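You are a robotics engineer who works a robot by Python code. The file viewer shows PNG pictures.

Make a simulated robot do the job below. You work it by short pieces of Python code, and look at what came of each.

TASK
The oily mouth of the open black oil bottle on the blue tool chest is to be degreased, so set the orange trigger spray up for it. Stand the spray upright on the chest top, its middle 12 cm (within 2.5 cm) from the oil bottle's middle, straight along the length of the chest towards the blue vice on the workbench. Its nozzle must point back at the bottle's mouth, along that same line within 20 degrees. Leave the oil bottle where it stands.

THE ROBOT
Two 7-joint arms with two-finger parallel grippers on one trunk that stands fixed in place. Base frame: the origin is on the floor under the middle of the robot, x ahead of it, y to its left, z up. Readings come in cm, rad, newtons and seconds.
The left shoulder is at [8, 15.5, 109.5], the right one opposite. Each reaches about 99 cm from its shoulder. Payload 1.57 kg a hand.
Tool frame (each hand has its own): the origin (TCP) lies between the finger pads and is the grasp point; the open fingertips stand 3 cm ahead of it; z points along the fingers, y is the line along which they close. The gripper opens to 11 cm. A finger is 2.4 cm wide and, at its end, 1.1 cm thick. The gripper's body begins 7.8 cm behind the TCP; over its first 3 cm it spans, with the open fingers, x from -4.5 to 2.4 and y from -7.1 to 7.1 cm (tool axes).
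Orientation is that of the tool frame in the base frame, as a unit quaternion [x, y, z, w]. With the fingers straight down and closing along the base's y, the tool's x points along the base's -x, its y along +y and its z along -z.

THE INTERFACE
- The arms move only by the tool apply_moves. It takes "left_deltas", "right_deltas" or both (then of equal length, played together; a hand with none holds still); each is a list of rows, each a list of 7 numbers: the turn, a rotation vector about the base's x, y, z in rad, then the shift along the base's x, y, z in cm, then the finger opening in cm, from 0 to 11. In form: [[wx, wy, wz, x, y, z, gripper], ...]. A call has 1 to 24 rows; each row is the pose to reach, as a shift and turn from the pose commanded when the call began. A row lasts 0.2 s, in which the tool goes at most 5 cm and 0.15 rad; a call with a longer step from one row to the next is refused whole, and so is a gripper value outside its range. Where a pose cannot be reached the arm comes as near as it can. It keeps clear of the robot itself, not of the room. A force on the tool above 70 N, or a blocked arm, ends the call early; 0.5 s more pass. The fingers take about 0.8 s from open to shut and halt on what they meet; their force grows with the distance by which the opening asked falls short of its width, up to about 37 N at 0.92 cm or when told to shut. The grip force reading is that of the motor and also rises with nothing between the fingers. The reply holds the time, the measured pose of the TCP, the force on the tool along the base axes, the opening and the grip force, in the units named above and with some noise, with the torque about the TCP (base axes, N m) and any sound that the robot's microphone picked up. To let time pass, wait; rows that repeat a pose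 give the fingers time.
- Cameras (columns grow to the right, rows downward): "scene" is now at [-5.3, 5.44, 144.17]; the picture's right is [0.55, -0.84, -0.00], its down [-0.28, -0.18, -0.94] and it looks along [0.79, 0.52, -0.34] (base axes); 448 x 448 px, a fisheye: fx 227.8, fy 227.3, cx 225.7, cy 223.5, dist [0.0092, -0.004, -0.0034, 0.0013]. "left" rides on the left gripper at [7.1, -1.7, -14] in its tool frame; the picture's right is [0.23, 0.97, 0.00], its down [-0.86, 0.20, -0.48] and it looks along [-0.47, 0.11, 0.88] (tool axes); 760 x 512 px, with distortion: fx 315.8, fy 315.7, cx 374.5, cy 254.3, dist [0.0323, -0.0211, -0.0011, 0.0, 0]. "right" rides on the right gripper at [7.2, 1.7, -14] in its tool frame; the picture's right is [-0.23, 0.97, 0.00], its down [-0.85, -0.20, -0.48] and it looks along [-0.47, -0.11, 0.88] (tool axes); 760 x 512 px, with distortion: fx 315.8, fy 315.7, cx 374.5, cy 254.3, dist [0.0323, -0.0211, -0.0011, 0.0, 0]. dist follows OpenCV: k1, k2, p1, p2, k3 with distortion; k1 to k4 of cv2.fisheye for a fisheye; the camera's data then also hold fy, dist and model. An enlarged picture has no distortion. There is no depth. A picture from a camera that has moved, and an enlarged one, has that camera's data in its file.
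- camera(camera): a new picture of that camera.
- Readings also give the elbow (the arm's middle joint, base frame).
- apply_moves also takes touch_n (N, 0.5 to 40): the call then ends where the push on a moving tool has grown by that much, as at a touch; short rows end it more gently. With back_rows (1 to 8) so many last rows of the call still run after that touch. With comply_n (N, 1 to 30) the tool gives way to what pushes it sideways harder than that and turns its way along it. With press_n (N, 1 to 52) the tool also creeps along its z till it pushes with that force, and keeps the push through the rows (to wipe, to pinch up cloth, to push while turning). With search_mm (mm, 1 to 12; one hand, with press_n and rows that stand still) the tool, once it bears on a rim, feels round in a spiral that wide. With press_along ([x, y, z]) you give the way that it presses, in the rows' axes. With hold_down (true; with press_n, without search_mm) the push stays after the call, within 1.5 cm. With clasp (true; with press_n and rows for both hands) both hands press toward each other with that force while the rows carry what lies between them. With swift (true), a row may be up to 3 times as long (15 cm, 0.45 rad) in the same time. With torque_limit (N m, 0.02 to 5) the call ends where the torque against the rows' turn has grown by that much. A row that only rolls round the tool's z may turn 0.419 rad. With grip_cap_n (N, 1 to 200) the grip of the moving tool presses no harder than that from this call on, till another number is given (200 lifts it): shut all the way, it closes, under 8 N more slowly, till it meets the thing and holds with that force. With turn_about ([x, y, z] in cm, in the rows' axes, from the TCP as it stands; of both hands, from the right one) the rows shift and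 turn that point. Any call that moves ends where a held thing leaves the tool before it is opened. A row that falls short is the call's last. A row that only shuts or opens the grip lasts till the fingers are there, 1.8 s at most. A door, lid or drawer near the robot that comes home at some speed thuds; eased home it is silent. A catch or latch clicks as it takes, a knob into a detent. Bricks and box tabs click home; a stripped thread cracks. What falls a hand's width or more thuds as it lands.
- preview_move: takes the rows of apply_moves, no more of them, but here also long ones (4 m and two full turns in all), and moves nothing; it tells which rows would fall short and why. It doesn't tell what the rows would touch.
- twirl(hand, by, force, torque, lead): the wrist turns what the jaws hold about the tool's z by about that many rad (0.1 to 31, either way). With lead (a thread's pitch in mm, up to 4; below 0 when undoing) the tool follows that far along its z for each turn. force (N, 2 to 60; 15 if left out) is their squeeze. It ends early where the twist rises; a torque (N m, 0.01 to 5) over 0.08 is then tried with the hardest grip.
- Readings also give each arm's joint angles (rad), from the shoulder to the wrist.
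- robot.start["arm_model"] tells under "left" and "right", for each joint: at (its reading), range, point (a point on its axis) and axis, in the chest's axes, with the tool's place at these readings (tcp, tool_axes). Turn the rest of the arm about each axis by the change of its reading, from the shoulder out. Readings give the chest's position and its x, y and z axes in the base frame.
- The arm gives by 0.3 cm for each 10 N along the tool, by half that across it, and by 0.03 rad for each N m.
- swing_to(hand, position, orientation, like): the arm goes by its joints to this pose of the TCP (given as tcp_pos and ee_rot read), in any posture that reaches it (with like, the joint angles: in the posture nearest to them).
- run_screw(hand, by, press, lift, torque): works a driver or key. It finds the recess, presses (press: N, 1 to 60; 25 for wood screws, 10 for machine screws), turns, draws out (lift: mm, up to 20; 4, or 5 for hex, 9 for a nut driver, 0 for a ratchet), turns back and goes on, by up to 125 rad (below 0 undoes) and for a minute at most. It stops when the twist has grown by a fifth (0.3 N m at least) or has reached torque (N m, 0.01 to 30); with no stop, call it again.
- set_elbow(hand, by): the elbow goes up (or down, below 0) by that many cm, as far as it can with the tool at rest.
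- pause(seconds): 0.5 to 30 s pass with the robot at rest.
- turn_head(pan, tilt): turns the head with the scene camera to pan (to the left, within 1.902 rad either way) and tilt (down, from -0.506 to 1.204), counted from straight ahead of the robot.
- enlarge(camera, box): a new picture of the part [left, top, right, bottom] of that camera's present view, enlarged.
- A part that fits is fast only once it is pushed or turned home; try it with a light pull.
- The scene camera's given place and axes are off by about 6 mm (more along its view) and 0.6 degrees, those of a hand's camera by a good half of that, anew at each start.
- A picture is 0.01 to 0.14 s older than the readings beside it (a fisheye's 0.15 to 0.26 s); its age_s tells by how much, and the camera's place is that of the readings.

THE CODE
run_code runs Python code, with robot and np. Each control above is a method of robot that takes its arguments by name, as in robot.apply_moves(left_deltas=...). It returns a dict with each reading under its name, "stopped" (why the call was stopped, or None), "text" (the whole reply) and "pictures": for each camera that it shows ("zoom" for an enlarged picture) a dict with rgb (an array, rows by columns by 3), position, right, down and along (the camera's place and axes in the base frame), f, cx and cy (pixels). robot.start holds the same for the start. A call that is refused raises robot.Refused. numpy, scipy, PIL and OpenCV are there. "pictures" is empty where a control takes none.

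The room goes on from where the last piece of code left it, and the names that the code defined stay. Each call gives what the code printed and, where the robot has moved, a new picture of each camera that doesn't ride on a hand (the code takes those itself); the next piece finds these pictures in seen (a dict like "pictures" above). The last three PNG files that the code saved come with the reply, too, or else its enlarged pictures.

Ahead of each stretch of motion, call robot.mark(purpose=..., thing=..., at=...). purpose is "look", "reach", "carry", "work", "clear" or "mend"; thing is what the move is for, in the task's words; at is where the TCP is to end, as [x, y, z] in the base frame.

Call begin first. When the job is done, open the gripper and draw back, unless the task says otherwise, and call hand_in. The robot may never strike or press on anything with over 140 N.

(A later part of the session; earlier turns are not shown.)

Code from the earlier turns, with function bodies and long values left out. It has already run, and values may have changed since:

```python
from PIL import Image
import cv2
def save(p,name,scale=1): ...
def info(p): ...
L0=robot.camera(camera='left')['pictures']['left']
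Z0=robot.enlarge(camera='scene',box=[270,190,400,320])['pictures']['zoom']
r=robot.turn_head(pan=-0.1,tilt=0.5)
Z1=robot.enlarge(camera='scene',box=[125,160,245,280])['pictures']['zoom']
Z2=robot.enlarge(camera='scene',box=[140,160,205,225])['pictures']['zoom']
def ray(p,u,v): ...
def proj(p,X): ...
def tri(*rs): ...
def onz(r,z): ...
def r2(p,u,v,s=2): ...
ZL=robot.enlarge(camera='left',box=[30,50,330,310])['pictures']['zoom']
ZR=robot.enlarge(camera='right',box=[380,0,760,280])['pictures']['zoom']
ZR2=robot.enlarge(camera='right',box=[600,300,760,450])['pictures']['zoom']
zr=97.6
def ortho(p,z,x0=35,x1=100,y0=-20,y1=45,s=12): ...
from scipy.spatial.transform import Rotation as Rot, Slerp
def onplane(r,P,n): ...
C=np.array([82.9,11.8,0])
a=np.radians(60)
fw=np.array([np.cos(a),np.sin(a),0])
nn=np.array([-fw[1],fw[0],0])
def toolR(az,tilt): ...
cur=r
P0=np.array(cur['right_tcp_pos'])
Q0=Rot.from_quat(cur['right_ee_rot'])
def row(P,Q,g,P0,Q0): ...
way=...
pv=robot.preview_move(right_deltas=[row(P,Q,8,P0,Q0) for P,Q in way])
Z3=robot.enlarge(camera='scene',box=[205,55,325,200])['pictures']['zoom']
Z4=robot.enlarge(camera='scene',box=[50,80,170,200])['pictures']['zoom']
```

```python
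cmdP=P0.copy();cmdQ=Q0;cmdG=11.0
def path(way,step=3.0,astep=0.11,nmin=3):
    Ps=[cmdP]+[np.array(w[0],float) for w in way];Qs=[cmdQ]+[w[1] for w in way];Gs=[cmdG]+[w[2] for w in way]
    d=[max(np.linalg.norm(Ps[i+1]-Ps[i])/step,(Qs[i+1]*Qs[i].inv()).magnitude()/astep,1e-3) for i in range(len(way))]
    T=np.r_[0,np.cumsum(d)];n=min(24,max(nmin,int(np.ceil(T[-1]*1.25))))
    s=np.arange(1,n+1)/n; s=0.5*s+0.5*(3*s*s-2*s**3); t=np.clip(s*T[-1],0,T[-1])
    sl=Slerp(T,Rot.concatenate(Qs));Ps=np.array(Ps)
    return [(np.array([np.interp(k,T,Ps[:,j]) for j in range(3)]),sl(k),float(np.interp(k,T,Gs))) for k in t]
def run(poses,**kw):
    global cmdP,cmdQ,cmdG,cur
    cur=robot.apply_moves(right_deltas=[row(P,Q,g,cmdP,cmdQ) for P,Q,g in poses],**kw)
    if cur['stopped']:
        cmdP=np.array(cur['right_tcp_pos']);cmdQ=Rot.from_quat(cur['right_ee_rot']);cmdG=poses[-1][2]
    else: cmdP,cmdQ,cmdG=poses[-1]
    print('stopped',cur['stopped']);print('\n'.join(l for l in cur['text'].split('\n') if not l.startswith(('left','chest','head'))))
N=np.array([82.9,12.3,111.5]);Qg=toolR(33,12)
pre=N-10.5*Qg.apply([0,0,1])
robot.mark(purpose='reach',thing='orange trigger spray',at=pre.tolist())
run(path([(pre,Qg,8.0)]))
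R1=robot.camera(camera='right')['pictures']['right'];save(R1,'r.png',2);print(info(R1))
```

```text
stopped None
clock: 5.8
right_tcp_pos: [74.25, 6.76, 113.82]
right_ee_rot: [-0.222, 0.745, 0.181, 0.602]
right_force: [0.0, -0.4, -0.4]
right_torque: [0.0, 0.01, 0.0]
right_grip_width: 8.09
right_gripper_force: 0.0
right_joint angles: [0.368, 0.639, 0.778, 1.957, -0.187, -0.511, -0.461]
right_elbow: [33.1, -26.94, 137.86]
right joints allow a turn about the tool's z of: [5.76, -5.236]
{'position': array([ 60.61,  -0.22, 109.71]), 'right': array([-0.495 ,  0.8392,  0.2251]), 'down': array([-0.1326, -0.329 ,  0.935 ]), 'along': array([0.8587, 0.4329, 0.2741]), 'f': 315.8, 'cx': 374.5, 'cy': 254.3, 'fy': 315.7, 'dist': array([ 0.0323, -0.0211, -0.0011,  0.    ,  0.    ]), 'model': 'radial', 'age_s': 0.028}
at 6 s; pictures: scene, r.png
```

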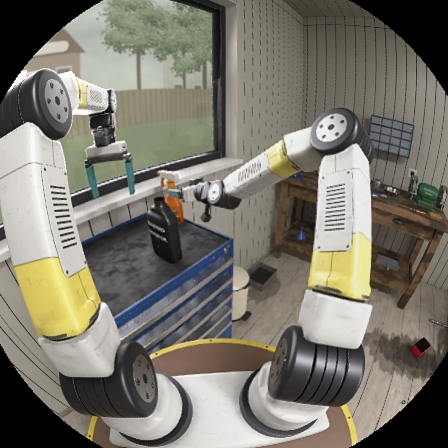

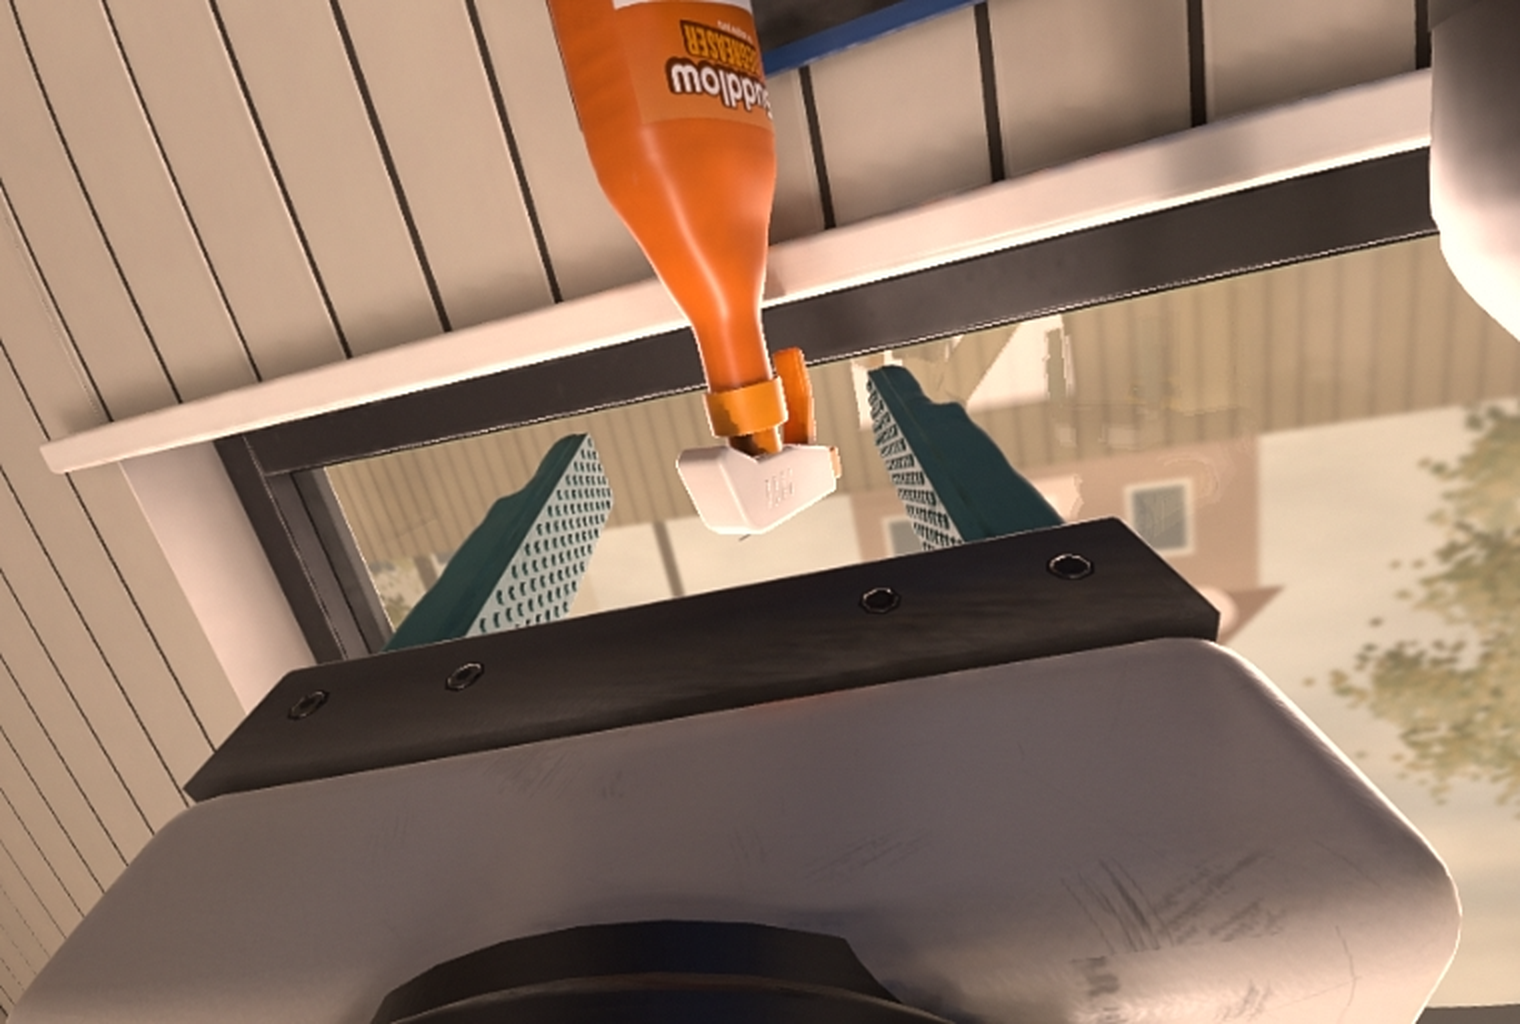

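```python
ZR3=robot.enlarge(camera='right',box=[300,150,450,280])['pictures']['zoom'];save(ZR3,'zr3.png',2);print(info(ZR3))
Z5=robot.enlarge(camera='scene',box=[150,160,215,225])['pictures']['zoom'];save(Z5,'z5.png',2);print(info(Z5))
save(ZR2,'zr2.png',2)
```

```text
{'position': array([ 60.61,  -0.22, 109.71]), 'right': array([-0.495 ,  0.8392,  0.2251]), 'down': array([-0.1326, -0.329 ,  0.935 ]), 'along': array([0.8587, 0.4329, 0.2741]), 'f': 1245.1, 'cx': 377.9, 'cy': 409.4, 'age_s': 0.028}
{'position': array([ -3.96,  -0.92, 142.61]), 'right': array([-9.920e-02, -9.951e-01,  6.000e-04]), 'down': array([-0.4796,  0.0473, -0.8762]), 'along': array([ 0.8718, -0.0872, -0.482 ]), 'f': 1457.3, 'cx': 516.0, 'cy': 435.8, 'age_s': 0.195}
at 6 s; pictures: zr3.png, z5.png, zr2.png
```

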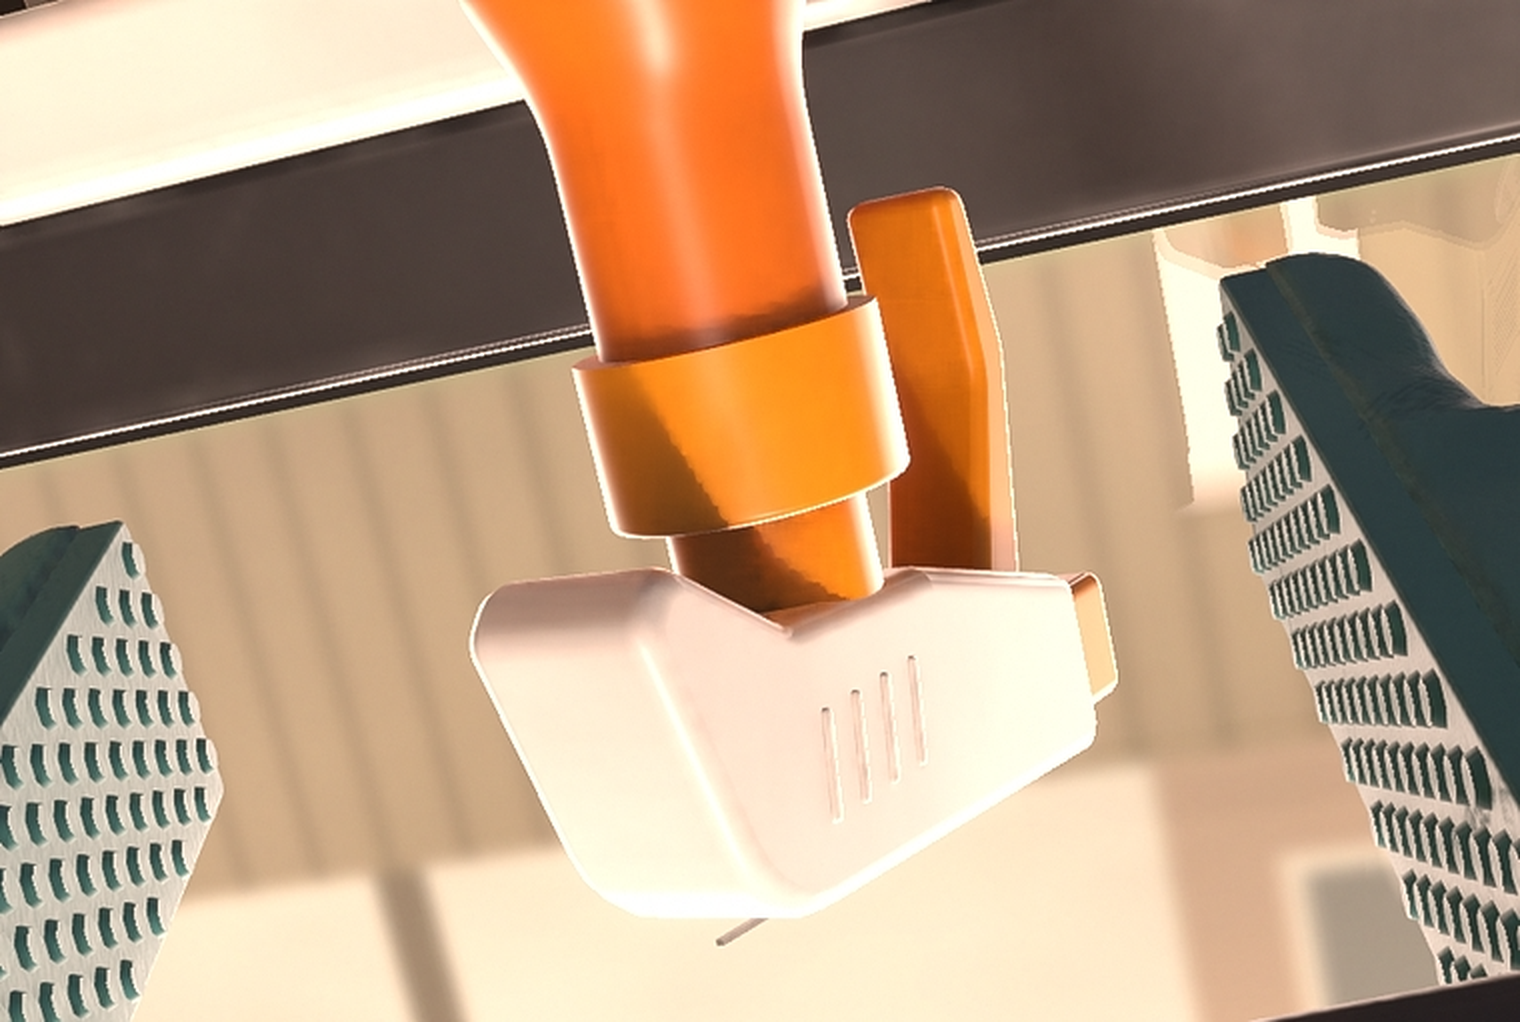

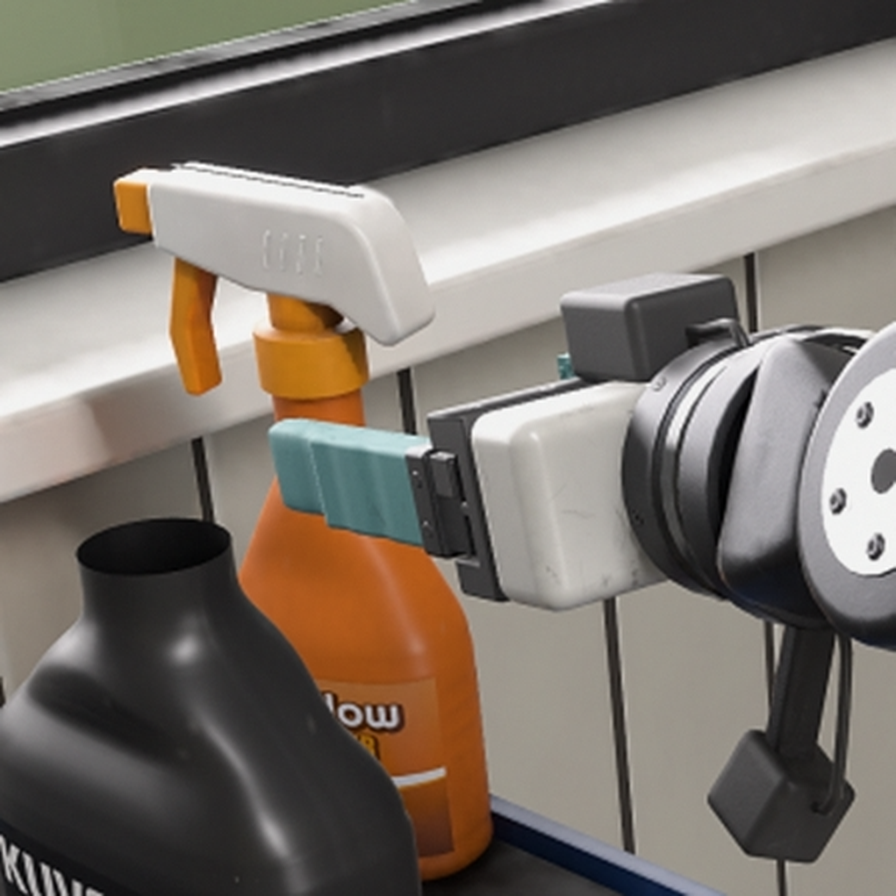

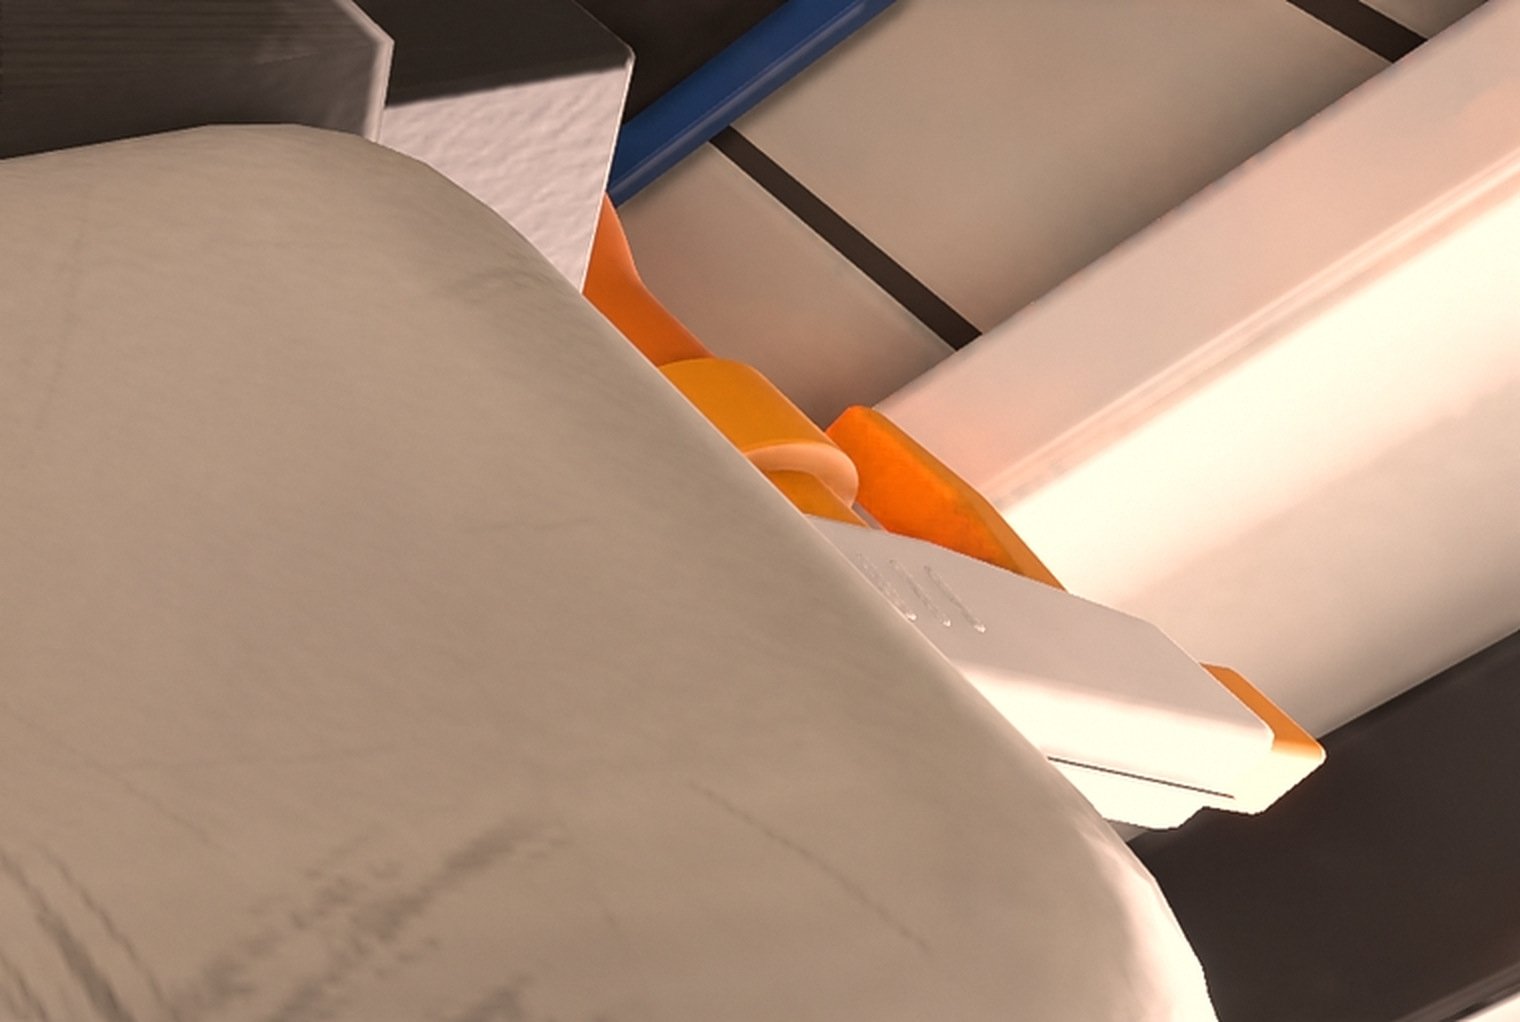

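```python
print('groove front top',tri(r2(ZR3,923,764),r2(ZR2,981,630)),tri(r2(ZR3,923,764),r2(ZR2,981,630),r2(Z5,265,231)))
print('groove front bot',tri(r2(ZR3,911,657),r2(ZR2,927,567)))
print('groove 3 top',tri(r2(ZR3,867,802),r2(ZR2,912,618)))
print('nozzle top near',tri(r2(ZR3,1117,680),r2(ZR2,1323,755)),tri(r2(ZR3,1117,680),r2(ZR2,1323,755),r2(Z5,114,182)))
print('nozzle bot near',tri(r2(ZR3,1097,576),r2(ZR2,1232,668)))
print('white top near',tri(r2(ZR3,1095,740),r2(ZR2,1272,738)))
print('trigger tip near front',tri(r2(ZR3,958,192),r2(ZR2,866,407)),tri(r2(ZR3,958,192),r2(Z5,187,392)))
print('collar bot',tri(r2(ZR3,724,332),r2(Z5,315,385)),'top',tri(r2(ZR3,762,494),r2(Z5,309,332)))
print('seam rear',tri(r2(ZR3,718,943),r2(Z5,364,195)),'seam front',tri(r2(ZR2,1233,797),r2(Z5,172,166)))
for n,a,b in [('seam ZR2',r2(ZR2,1048,758),r2(ZR2,1233,797)),('seam Z5',r2(Z5,364,195),r2(Z5,172,166)),('top edge ZR3',r2(ZR3,830,901),r2(ZR3,1085,749)),('grooves',r2(ZR3,838,822),r2(ZR3,923,764))]:
    A=onz(a,119);B=onz(b,119);print(n,A,B,np.degrees(np.arctan2(*(B-A)[[1,0]])).round(1))
# fingertip check
P=np.array(cur['right_tcp_pos']);Q=Rot.from_quat(cur['right_ee_rot'])
for sy in(-1,1):
    for sx in (-1.0,1.0): print(sy,sx,(proj(ZR3,P+Q.apply([sx,sy*4.04,3]))*2).round())
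print((proj(Z5,[P+Q.apply([sx,5.1,3]) for sx in(-1.1,1.1)])*2).round())
```

```text
groove front top (array([ 82.68,  12.99, 116.86]), [0.01, 0.01]) (array([ 83.03,  13.24, 117.07]), [0.09, 0.38, 0.45])
groove front bot (array([ 82.73,  13.16, 115.71]), [0.01, 0.01])
groove 3 top (array([ 82.16,  11.92, 116.85]), [0.01, 0.01])
nozzle top near (array([ 85.59,  17.78, 117.71]), [0.01, 0.01]) (array([ 85.94,  18.05, 117.9 ]), [0.07, 0.35, 0.41])
nozzle bot near (array([ 85.44,  17.71, 116.31]), [0.02, 0.02])
white top near (array([ 84.5 ,  16.52, 117.97]), [0.01, 0.01])
trigger tip near front (array([ 84.68,  16.19, 111.31]), [0.07, 0.07]) (array([ 85.86,  16.94, 111.5 ]), [0.16, 0.16])
collar bot (array([ 84.48,  12.73, 112.13]), [0.1, 0.1]) top (array([ 84.36,  12.68, 113.89]), [0.08, 0.08])
seam rear (array([ 83.71,  10.52, 118.27]), [0.11, 0.11]) seam front (array([ 85.42,  16.09, 118.57]), [0.35, 0.35])
seam ZR2 [ 82.42  12.04 119.  ] [ 83.99  14.89 119.  ] 61.2
seam Z5 [ 81.3  10.1 119. ] [ 85.03  16.15 119.  ] 58.3
top edge ZR3 [ 85.66  13.11 119.  ] [ 87.3  18.3 119. ] 72.5
grooves [ 88.31  14.91 119.  ] [ 89.29  16.96 119.  ] 64.4
-1 -1.0 [[284. 813.]]
-1 1.0 [[198. 583.]]
1 -1.0 [[1319.  596.]]
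1 1.0 [[1285.  342.]]
[[258. 438.]
 [275. 516.]]
at 6 s; pictures: none, as the robot has not moved
```

```python
N=np.array([83.4,12.15,110.7])
G=N-1.3*Qg.apply([0,0,1])
robot.mark(purpose='reach',thing='orange trigger spray',at=G.tolist())
run(path([(G-5*Qg.apply([0,0,1]),Qg,7.0),(G,Qg,6.0)],step=1.8))
R2=robot.camera(camera='right')['pictures']['right'];save(R2,'r.png',2);print(info(R2))
Z6=robot.enlarge(camera='scene',box=[145,160,210,225])['pictures']['zoom'];save(Z6,'z6.png',2)
```

```text
stopped None
clock: 8.6
right_tcp_pos: [82.47, 11.4, 110.96]
right_ee_rot: [-0.223, 0.744, 0.178, 0.604]
right_force: [0.3, -0.1, 0.4]
right_torque: [-0.02, 0.02, -0.03]
right_grip_width: 5.89
right_gripper_force: 0.0
right_joint angles: [0.178, 0.838, 0.67, 1.642, -0.159, -0.429, -0.525]
right_elbow: [39.11, -22.37, 132.73]
right joints allow a turn about the tool's z of: [5.934, -5.236]
{'position': array([ 68.79,   4.4 , 106.99]), 'right': array([-0.494 ,  0.8415,  0.2186]), 'down': array([-0.1384, -0.3243,  0.9358]), 'along': array([0.8584, 0.432 , 0.2767]), 'f': 315.8, 'cx': 374.5, 'cy': 254.3, 'fy': 315.7, 'dist': array([ 0.0323, -0.0211, -0.0011,  0.    ,  0.    ]), 'model': 'radial', 'age_s': 0.025}
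at 9 s; pictures: scene, r.png, z6.png
```

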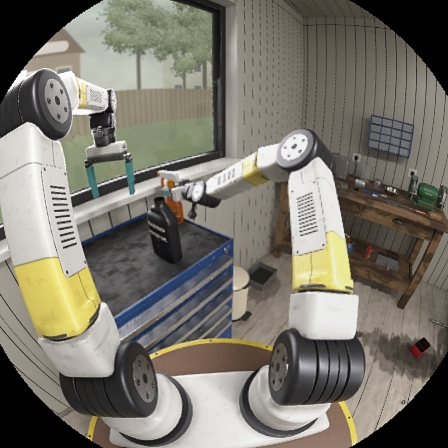

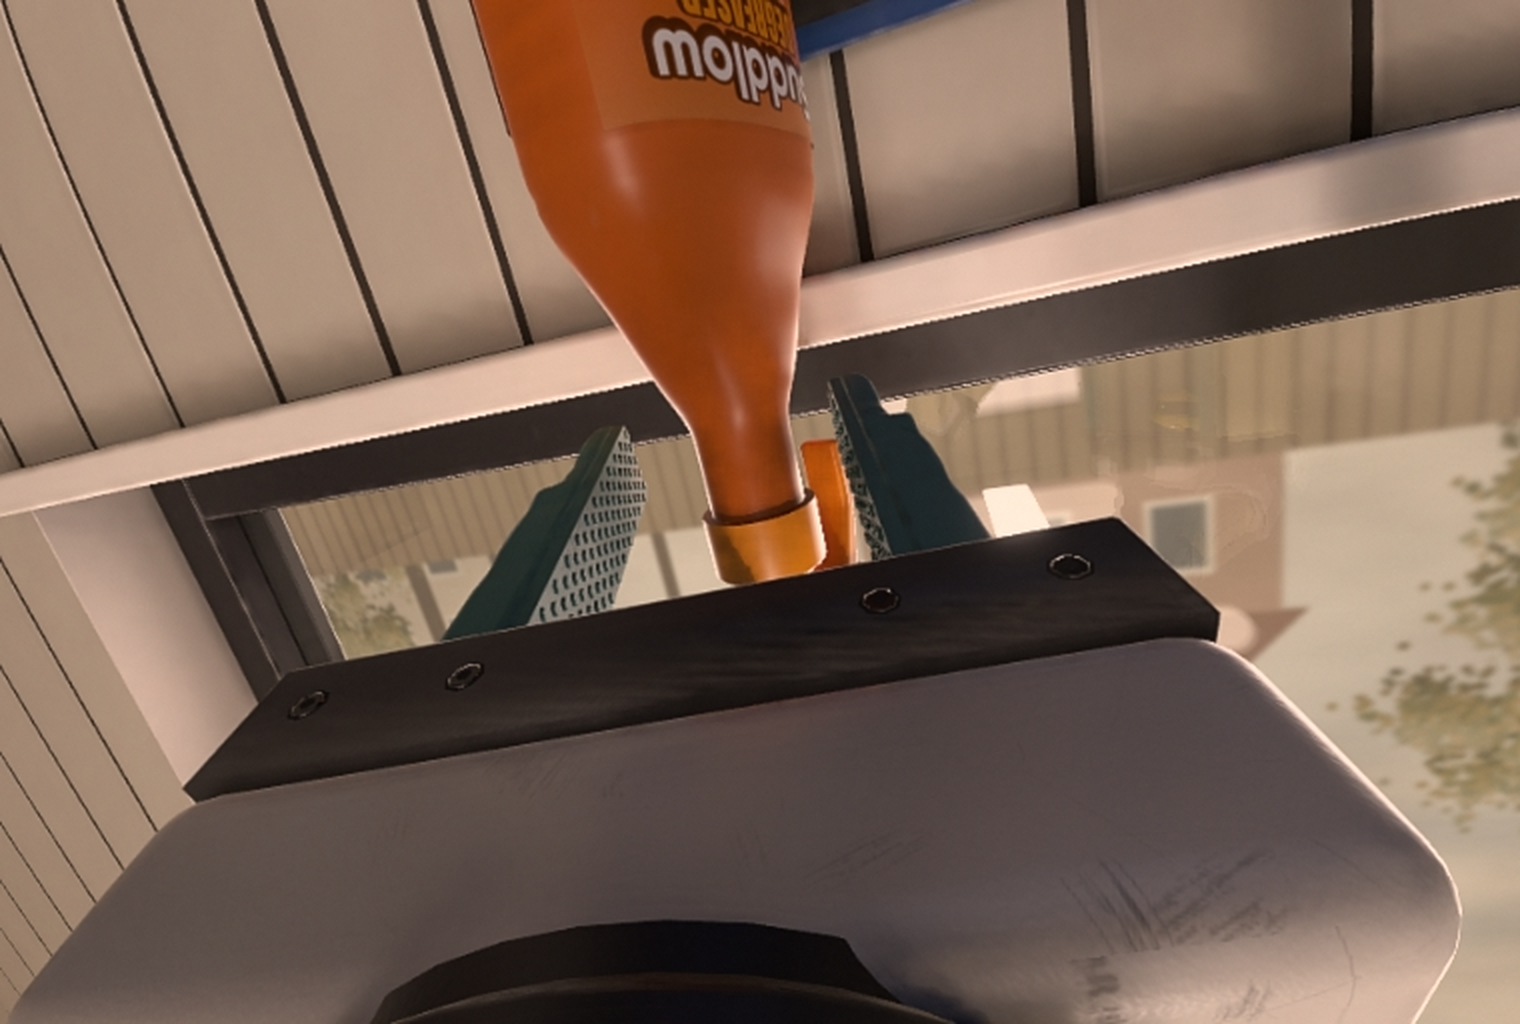

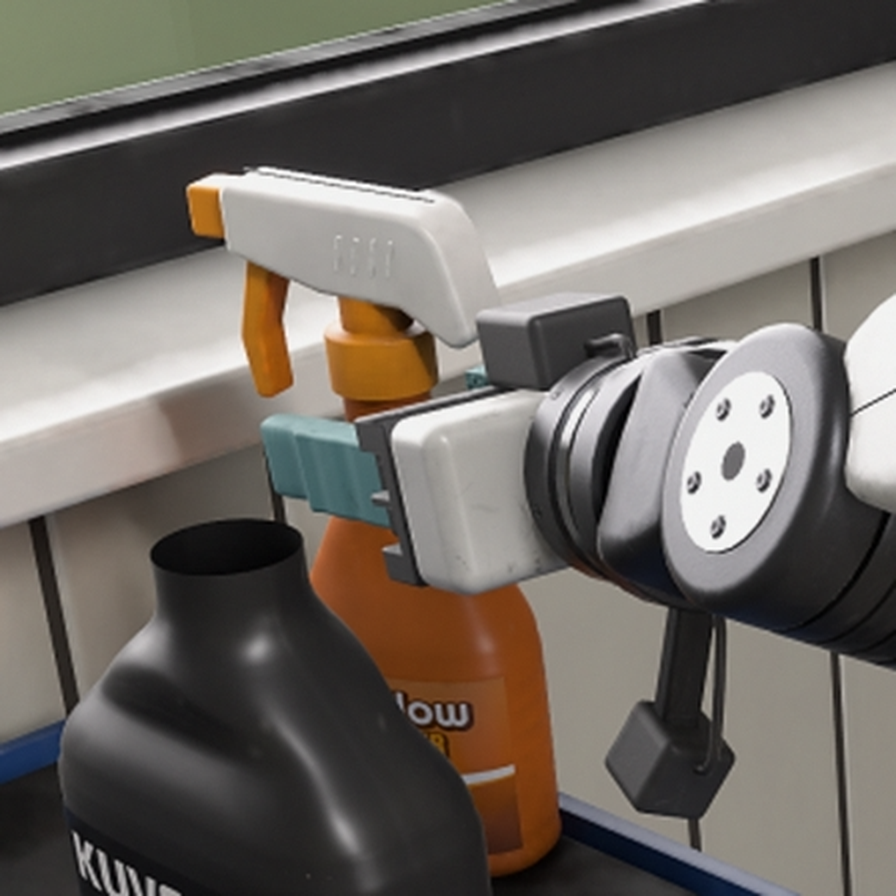

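```python
P=np.array(cur['right_tcp_pos']);Q=Rot.from_quat(cur['right_ee_rot'])
def ang(a,b): return np.arccos(a[1]@b[1])
a1=ang(r2(ZR3,572,368),r2(ZR3,877,296));a2=ang(r2(R2,703,518),r2(R2,816,495))
o1,d1=r2(ZR3,724,332);o2,d2=r2(R2,759.5,506.5)
b=(o2-o1)@d1; D2=b*a1/(a2-a1*(d1@d2)); X=o2+d2*D2
print(a1,a2,D2,'dia',D2*a2,X,Q.inv().apply(X-P))
X,e=tri((o1,d1),(o2,d2));print(X,e,Q.inv().apply(X-P))
X,e=tri(r2(R2,836,440),r2(ZR3,958,192),r2(ZR2,866,407));print(X,e,Q.inv().apply(X-P))
for uv in [(628,427),(829,378)]:
    print(Q.inv().apply(onplane(r2(R2,*uv),P+Q.apply([0,0,3]),Q.apply([0,0,1]))-P))
```

```text
0.12327859034611906 0.18196247774676788 18.43860420238826 dia 3.355134106858534 [ 84.48160975  12.63450667 112.08395803] [-1.58728319 -0.07193518  2.07586598]
[ 84.31  12.63 112.05] [0.08, 0.08] [-1.5242368   0.01831215  1.93983681]
[ 84.91  16.26 111.2 ] [0.19, 0.19, 0.04] [-1.2191351   2.73277182  4.54713842]
[ 1.32638686 -3.28487732  3.        ]
[1.43296693 2.59788323 3.        ]
at 9 s; pictures: none, as the robot has not moved
```

```python
h=np.array([np.cos(np.radians(33)),np.sin(np.radians(33)),0])
G2=G+0.85*h+0.2*Qg.apply([0,1,0])+[0,0,0.1]
robot.mark(purpose='reach',thing='orange trigger spray',at=G2.tolist())
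run([((G+G2)/2,Qg,5.2),(G2,Qg,4.4),(G2,Qg,0.0)],grip_cap_n=30)
R3=robot.camera(camera='right')['pictures']['right'];save(R3,'r.png',2);print(info(R3))
Z6=robot.enlarge(camera='scene',box=[145,160,210,225])['pictures']['zoom'];save(Z6,'z6.png',2)
```

```text
stopped None
clock: 10.1
right_tcp_pos: [82.91, 12.19, 111.17]
right_ee_rot: [-0.221, 0.745, 0.181, 0.603]
right_force: [-0.1, 1.1, -0.6]
right_torque: [0.15, -0.02, 0.02]
right_grip_width: 2.8
right_gripper_force: 27.0
right_joint angles: [0.157, 0.85, 0.661, 1.609, -0.148, -0.412, -0.527]
right_elbow: [39.49, -21.88, 132.48]
right joints allow a turn about the tool's z of: [5.934, -5.236]
{'position': array([ 69.44,   5.2 , 107.11]), 'right': array([-0.4913,  0.8416,  0.2246]), 'down': array([-0.1328, -0.3273,  0.9355]), 'along': array([0.8608, 0.4298, 0.2726]), 'f': 315.8, 'cx': 374.5, 'cy': 254.3, 'fy': 315.7, 'dist': array([ 0.0323, -0.0211, -0.0011,  0.    ,  0.    ]), 'model': 'radial', 'age_s': 0.023}
at 10 s; pictures: scene, r.png, z6.png
```

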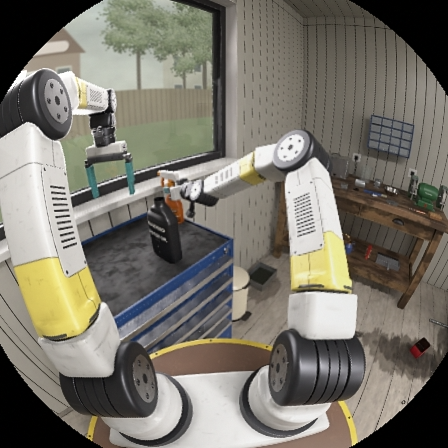

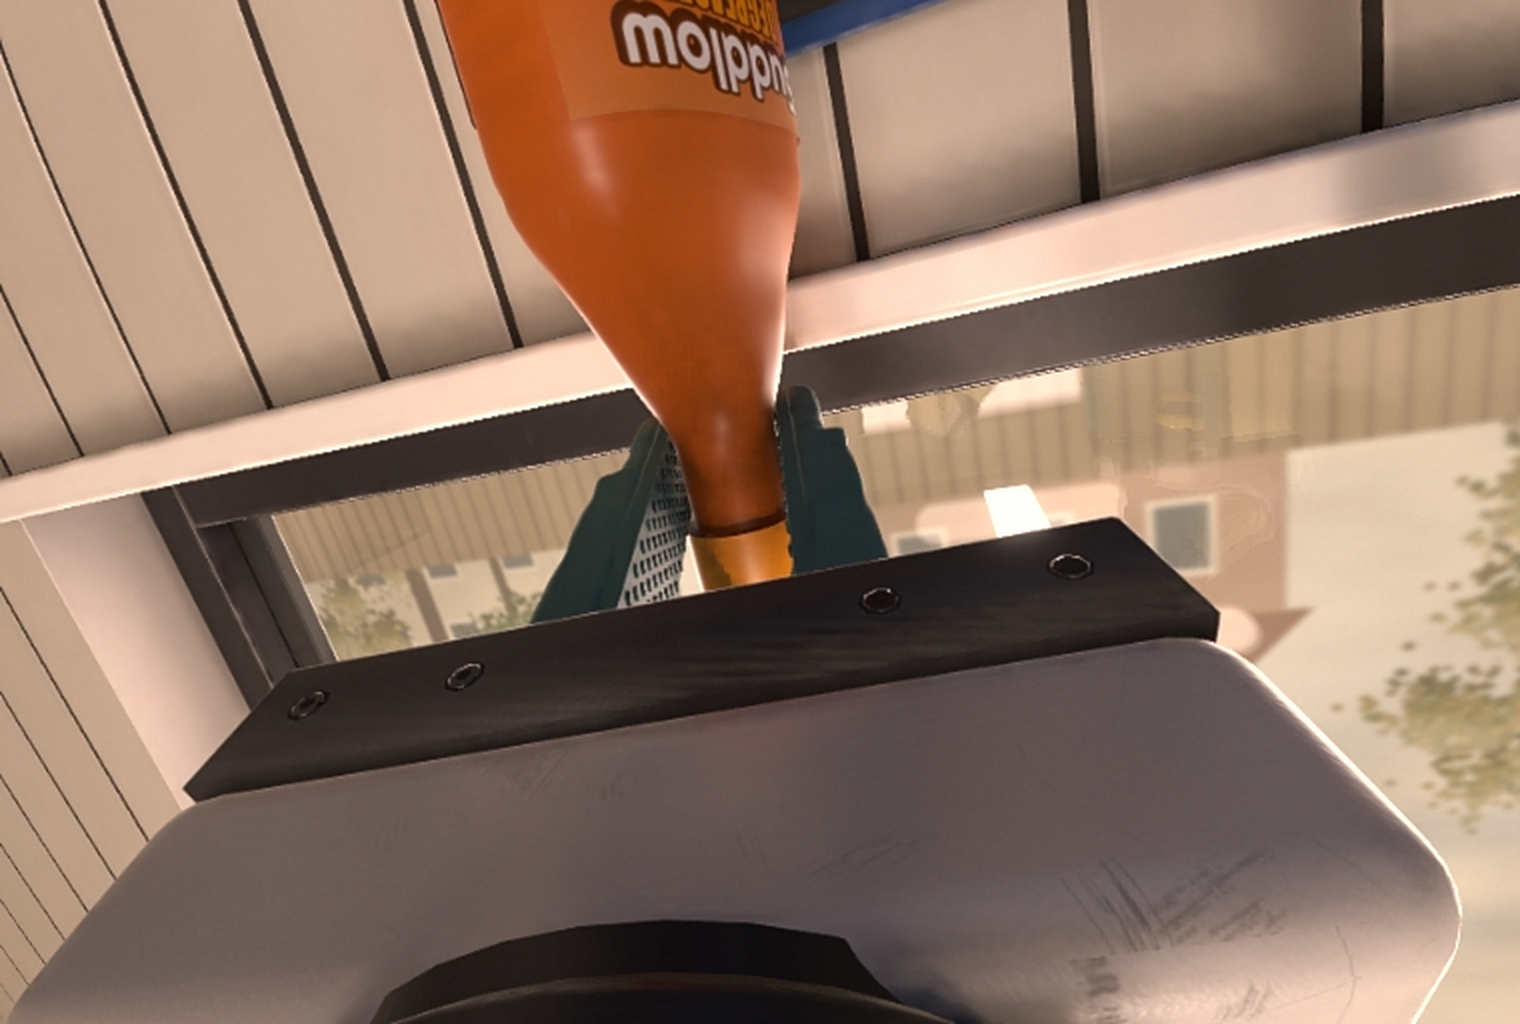

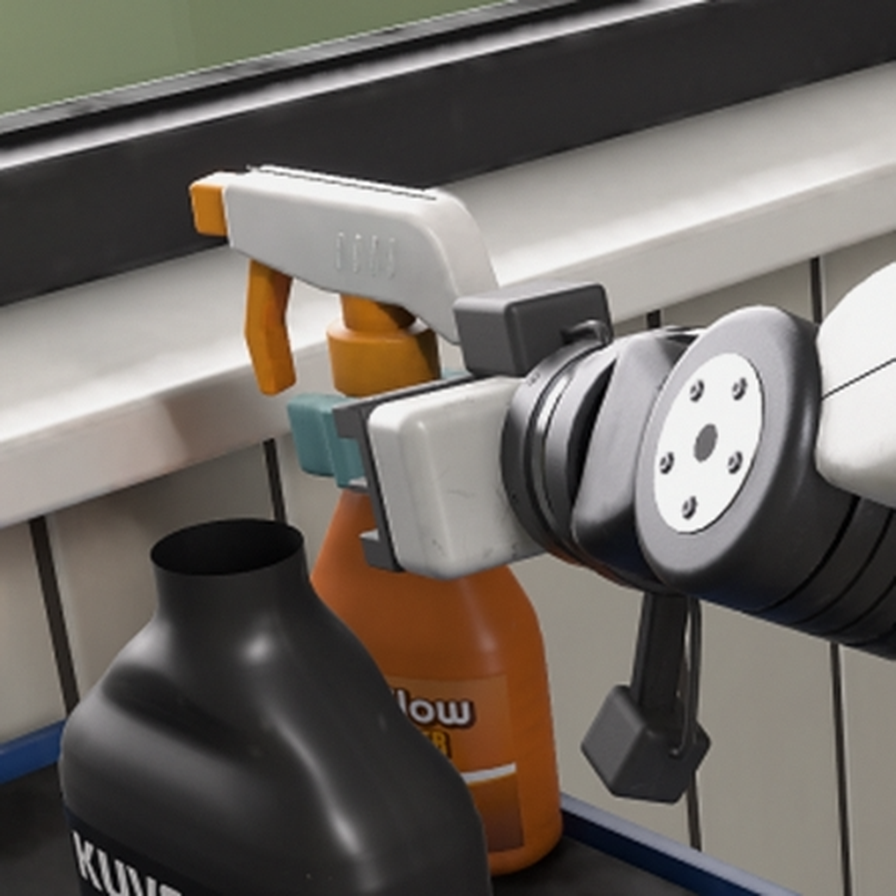

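```python
B=np.array([58.7,12.6]);u=np.array([np.cos(np.radians(-44.7)),np.sin(np.radians(-44.7))]);T=B+12*u
azp=107.8;Qp=toolR(azp,12);hp=np.array([np.cos(np.radians(azp)),np.sin(np.radians(azp)),0])
Pp=np.r_[T,G2[2]]-1.0*hp
def mid(f,dz): return (G2+(Pp-G2)*f+[0,0,dz],toolR(33+(azp-33)*f,12),0.0)
way=[mid(0,2.0),mid(0.08,3.2),mid(0.5,3.5),mid(0.92,2.8),mid(1,1.3)]
poses=path(way,step=1.5,astep=0.09)
print(len(poses),robot.preview_move(right_deltas=[row(P,Q,g,cmdP,cmdQ) for P,Q,g in poses])['text'])
robot.mark(purpose='carry',thing='orange trigger spray',at=Pp.tolist())
run(poses)
R4=robot.camera(camera='right')['pictures']['right'];save(R4,'r.png',2)
Z7=robot.enlarge(camera='scene',box=[135,165,245,275])['pictures']['zoom'];save(Z7,'z7.png',2)
ZL2=robot.enlarge(camera='left',box=[0,70,300,330])['pictures']['zoom'];save(ZL2,'zl.png',2)
```

```text
21 every row is in reach
stopped None
clock: 15.3
right_tcp_pos: [67.47, 3.18, 112.3]
right_ee_rot: [0.629, -0.457, -0.509, -0.369]
right_force: [0.6, -0.1, -5.7]
right_torque: [-0.04, 0.02, -0.01]
right_grip_width: 2.79
right_gripper_force: 26.6
right_joint angles: [0.557, 1.517, 1.742, 1.115, -0.429, 1.419, -1.271]
right_elbow: [43.2, -33.12, 109.37]
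right joints allow a turn about the tool's z of: [4.887, -1.92]
at 15 s; pictures: scene, r.png, z7.png, zl.png
```

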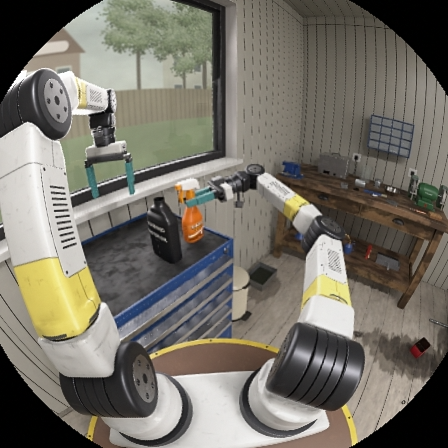

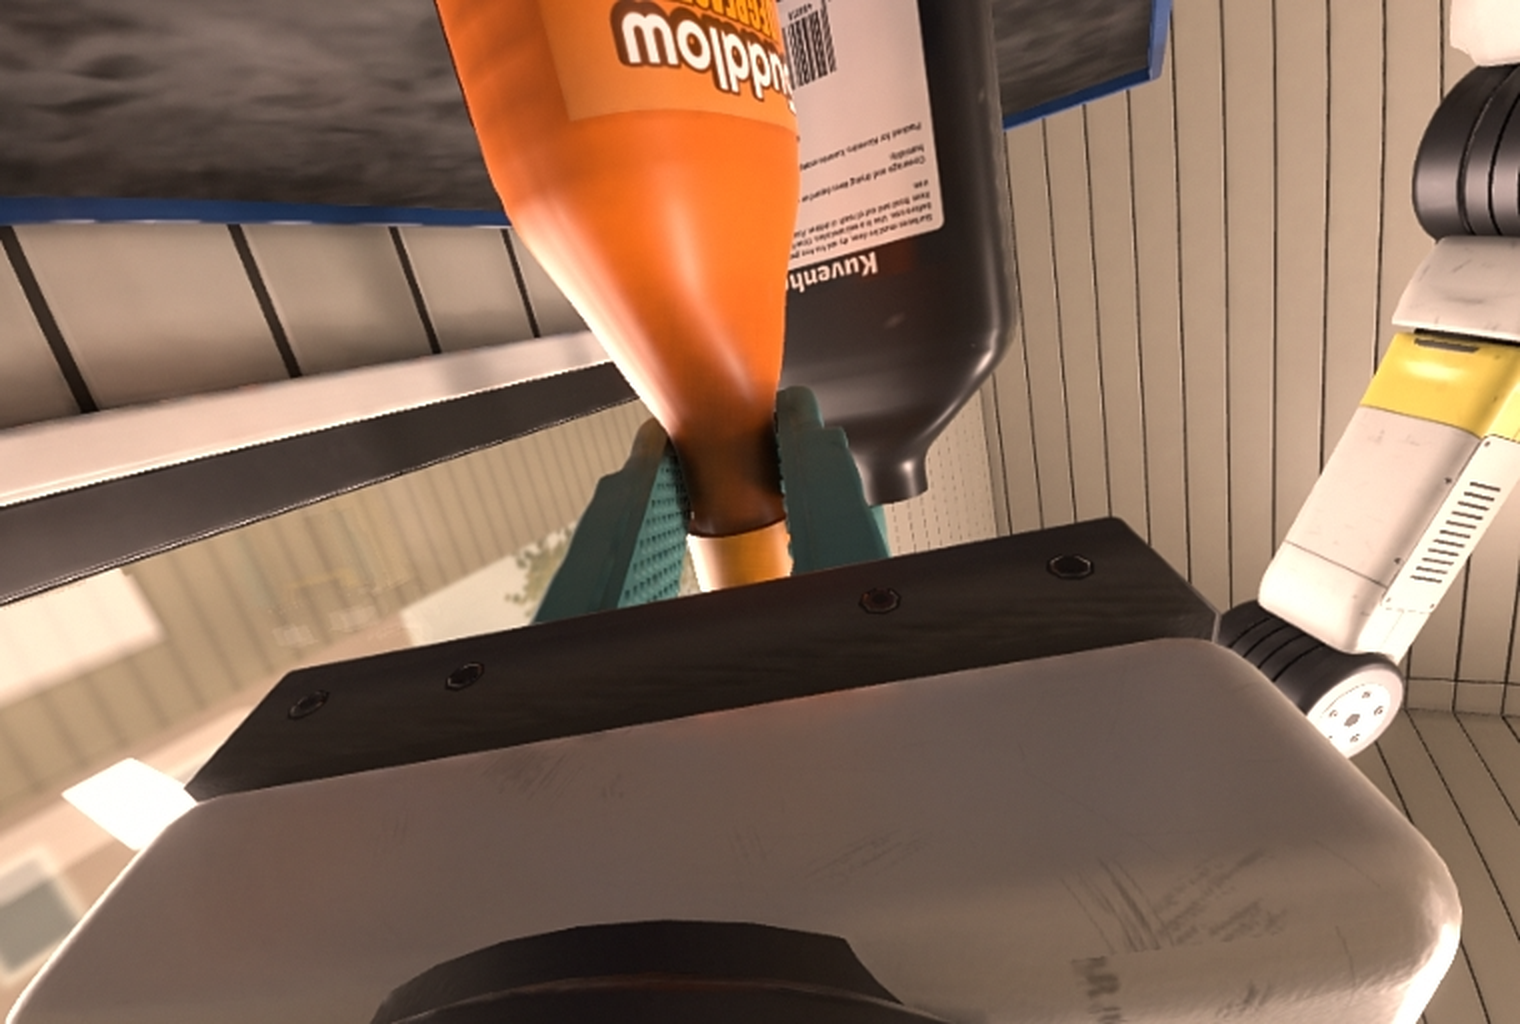

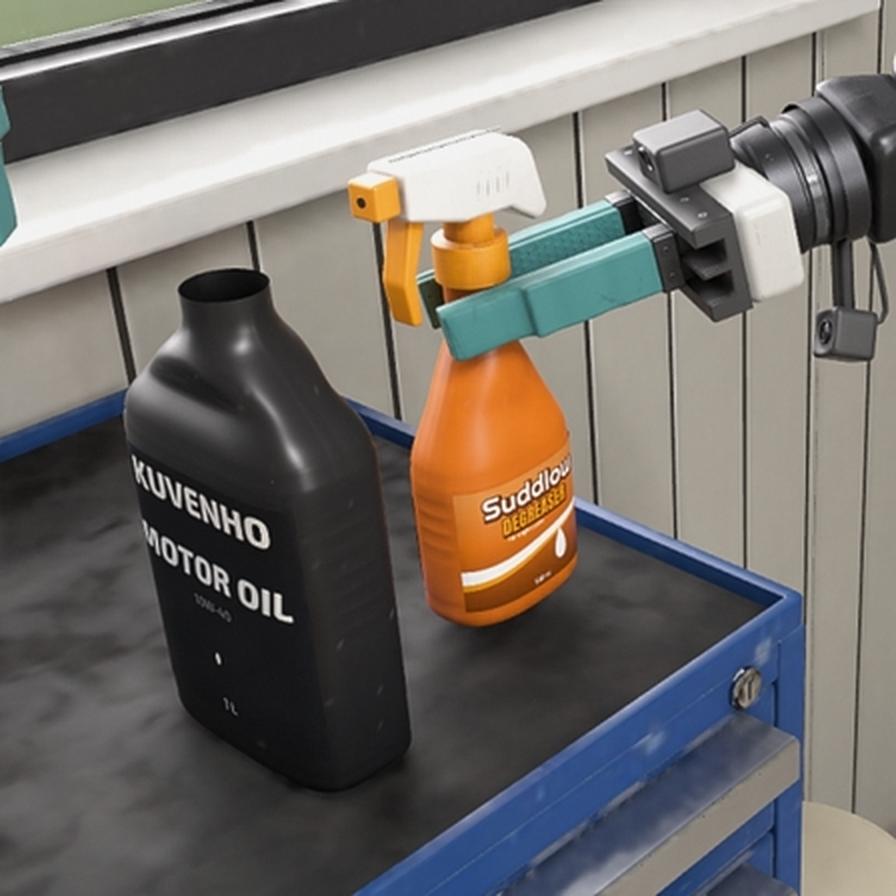

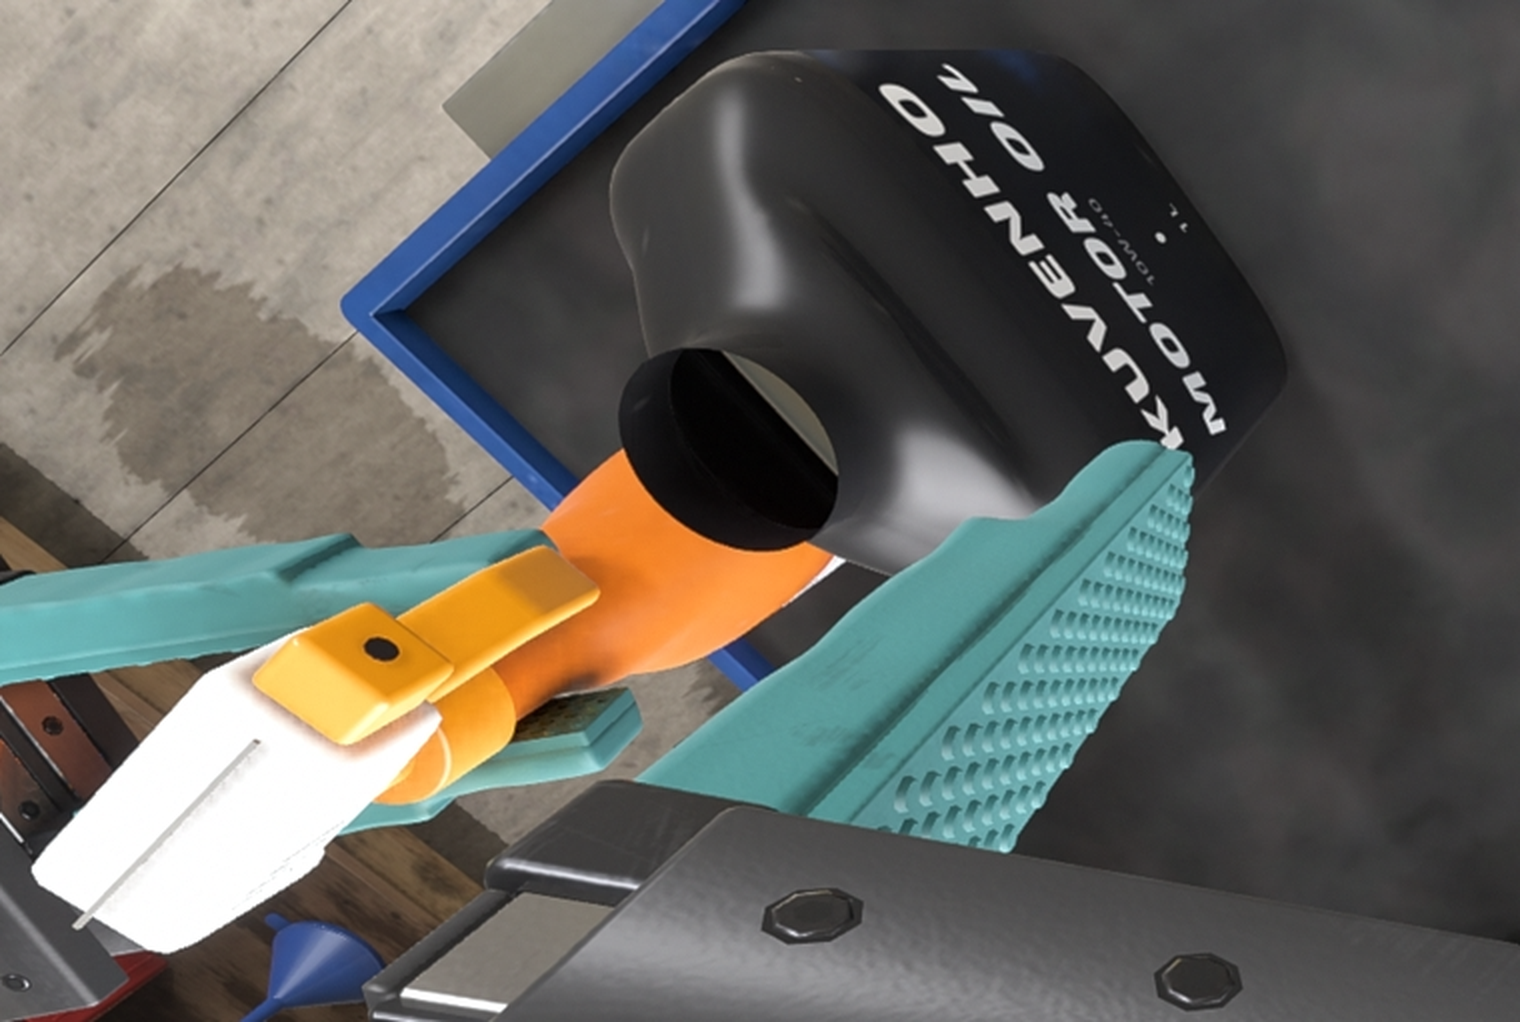

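```python
M,e=tri(r2(ZL2,729,450),r2(Z7,224,285));print('mouth',M,e,tri(r2(ZL2,729,450),r2(Z7,224,285),r2(R4,895,495)))
A,e=tri(r2(ZL2,257,742),r2(Z7,387,161));print('seam front',A,e)
Bk,e=tri(r2(ZL2,78,926),r2(Z7,499,128));print('seam rear',Bk,e)
Nz,e=tri(r2(ZL2,378,649),r2(Z7,361,203));print('nozzle',Nz,e)
print(np.degrees(np.arctan2(*(A-Bk)[[1,0]])),np.degrees(np.arctan2(*(Nz-Bk)[[1,0]])),np.degrees(np.arctan2(*(M-Nz)[[1,0]])))
a_,b_=onz(r2(ZL2,257,742),A[2]),onz(r2(ZL2,78,926),A[2]);print(np.degrees(np.arctan2(*(a_-b_)[[1,0]])))
Cc,e=tri(r2(Z7,473,272),r2(R4,745,525));print('collar',Cc,e,np.linalg.norm((Cc-M)[:2]),np.degrees(np.arctan2(*(Cc-M)[[1,0]])))
```

```text
mouth [ 58.68  12.76 117.34] [0.12, 0.12] (array([ 58.98,  12.78, 116.98]), [0.24, 0.3, 0.31])
seam front [ 64.05   6.81 120.15] [0.22, 0.22]
seam rear [ 69.03   2.45 119.82] [0.22, 0.22]
nozzle [ 62.75   7.85 118.9 ] [0.2, 0.2]
138.7977883709675 139.3086649165249 129.6560341634429
139.54420493578692
collar [ 67.67   3.95 113.6 ] [0.36, 0.36] 12.587144235290229 -44.42062422524879
at 15 s; pictures: none, as the robot has not moved
```

```python
azp=104.5;Qp=toolR(azp,12);hp=np.array([np.cos(np.radians(azp)),np.sin(np.radians(azp)),0])
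Pp=np.r_[T-0.35*u,G2[2]]-1.0*hp
robot.mark(purpose='carry',thing='orange trigger spray',at=Pp.tolist())
poses=path([(Pp+[0,0,0.5],Qp,0.0)])+[(Pp+[0,0,dz],Qp,0.0) for dz in (0.3,0.1,-0.05,-0.2,-0.35,-0.5)]
run(poses,touch_n=4.5)
Z7=robot.enlarge(camera='scene',box=[135,165,245,275])['pictures']['zoom'];save(Z7,'z7.png',2)
```

```text
stopped stopped in row 8 (right hand): the force on the tool changed by as much as was asked; the commanded pose now lies on the row's line, as far along as the tool got
clock: 17.4
right_tcp_pos: [67.15, 3.45, 111.2]
right_ee_rot: [0.615, -0.473, -0.499, -0.385]
right_force: [-0.8, 0.7, -5.0]
right_torque: [0.0, 0.01, -0.02]
right_grip_width: 2.79
right_gripper_force: 26.6
right_joint angles: [0.606, 1.534, 1.728, 1.206, -0.445, 1.323, -1.258]
right_elbow: [42.24, -34.88, 108.49]
right joints allow a turn about the tool's z of: [5.061, -1.92]
stopped in row 8 (right hand): the force on the tool changed by as much as was asked; the commanded pose now lies on the row's line, as far along as the tool got
at 17 s; pictures: scene, z7.png
```

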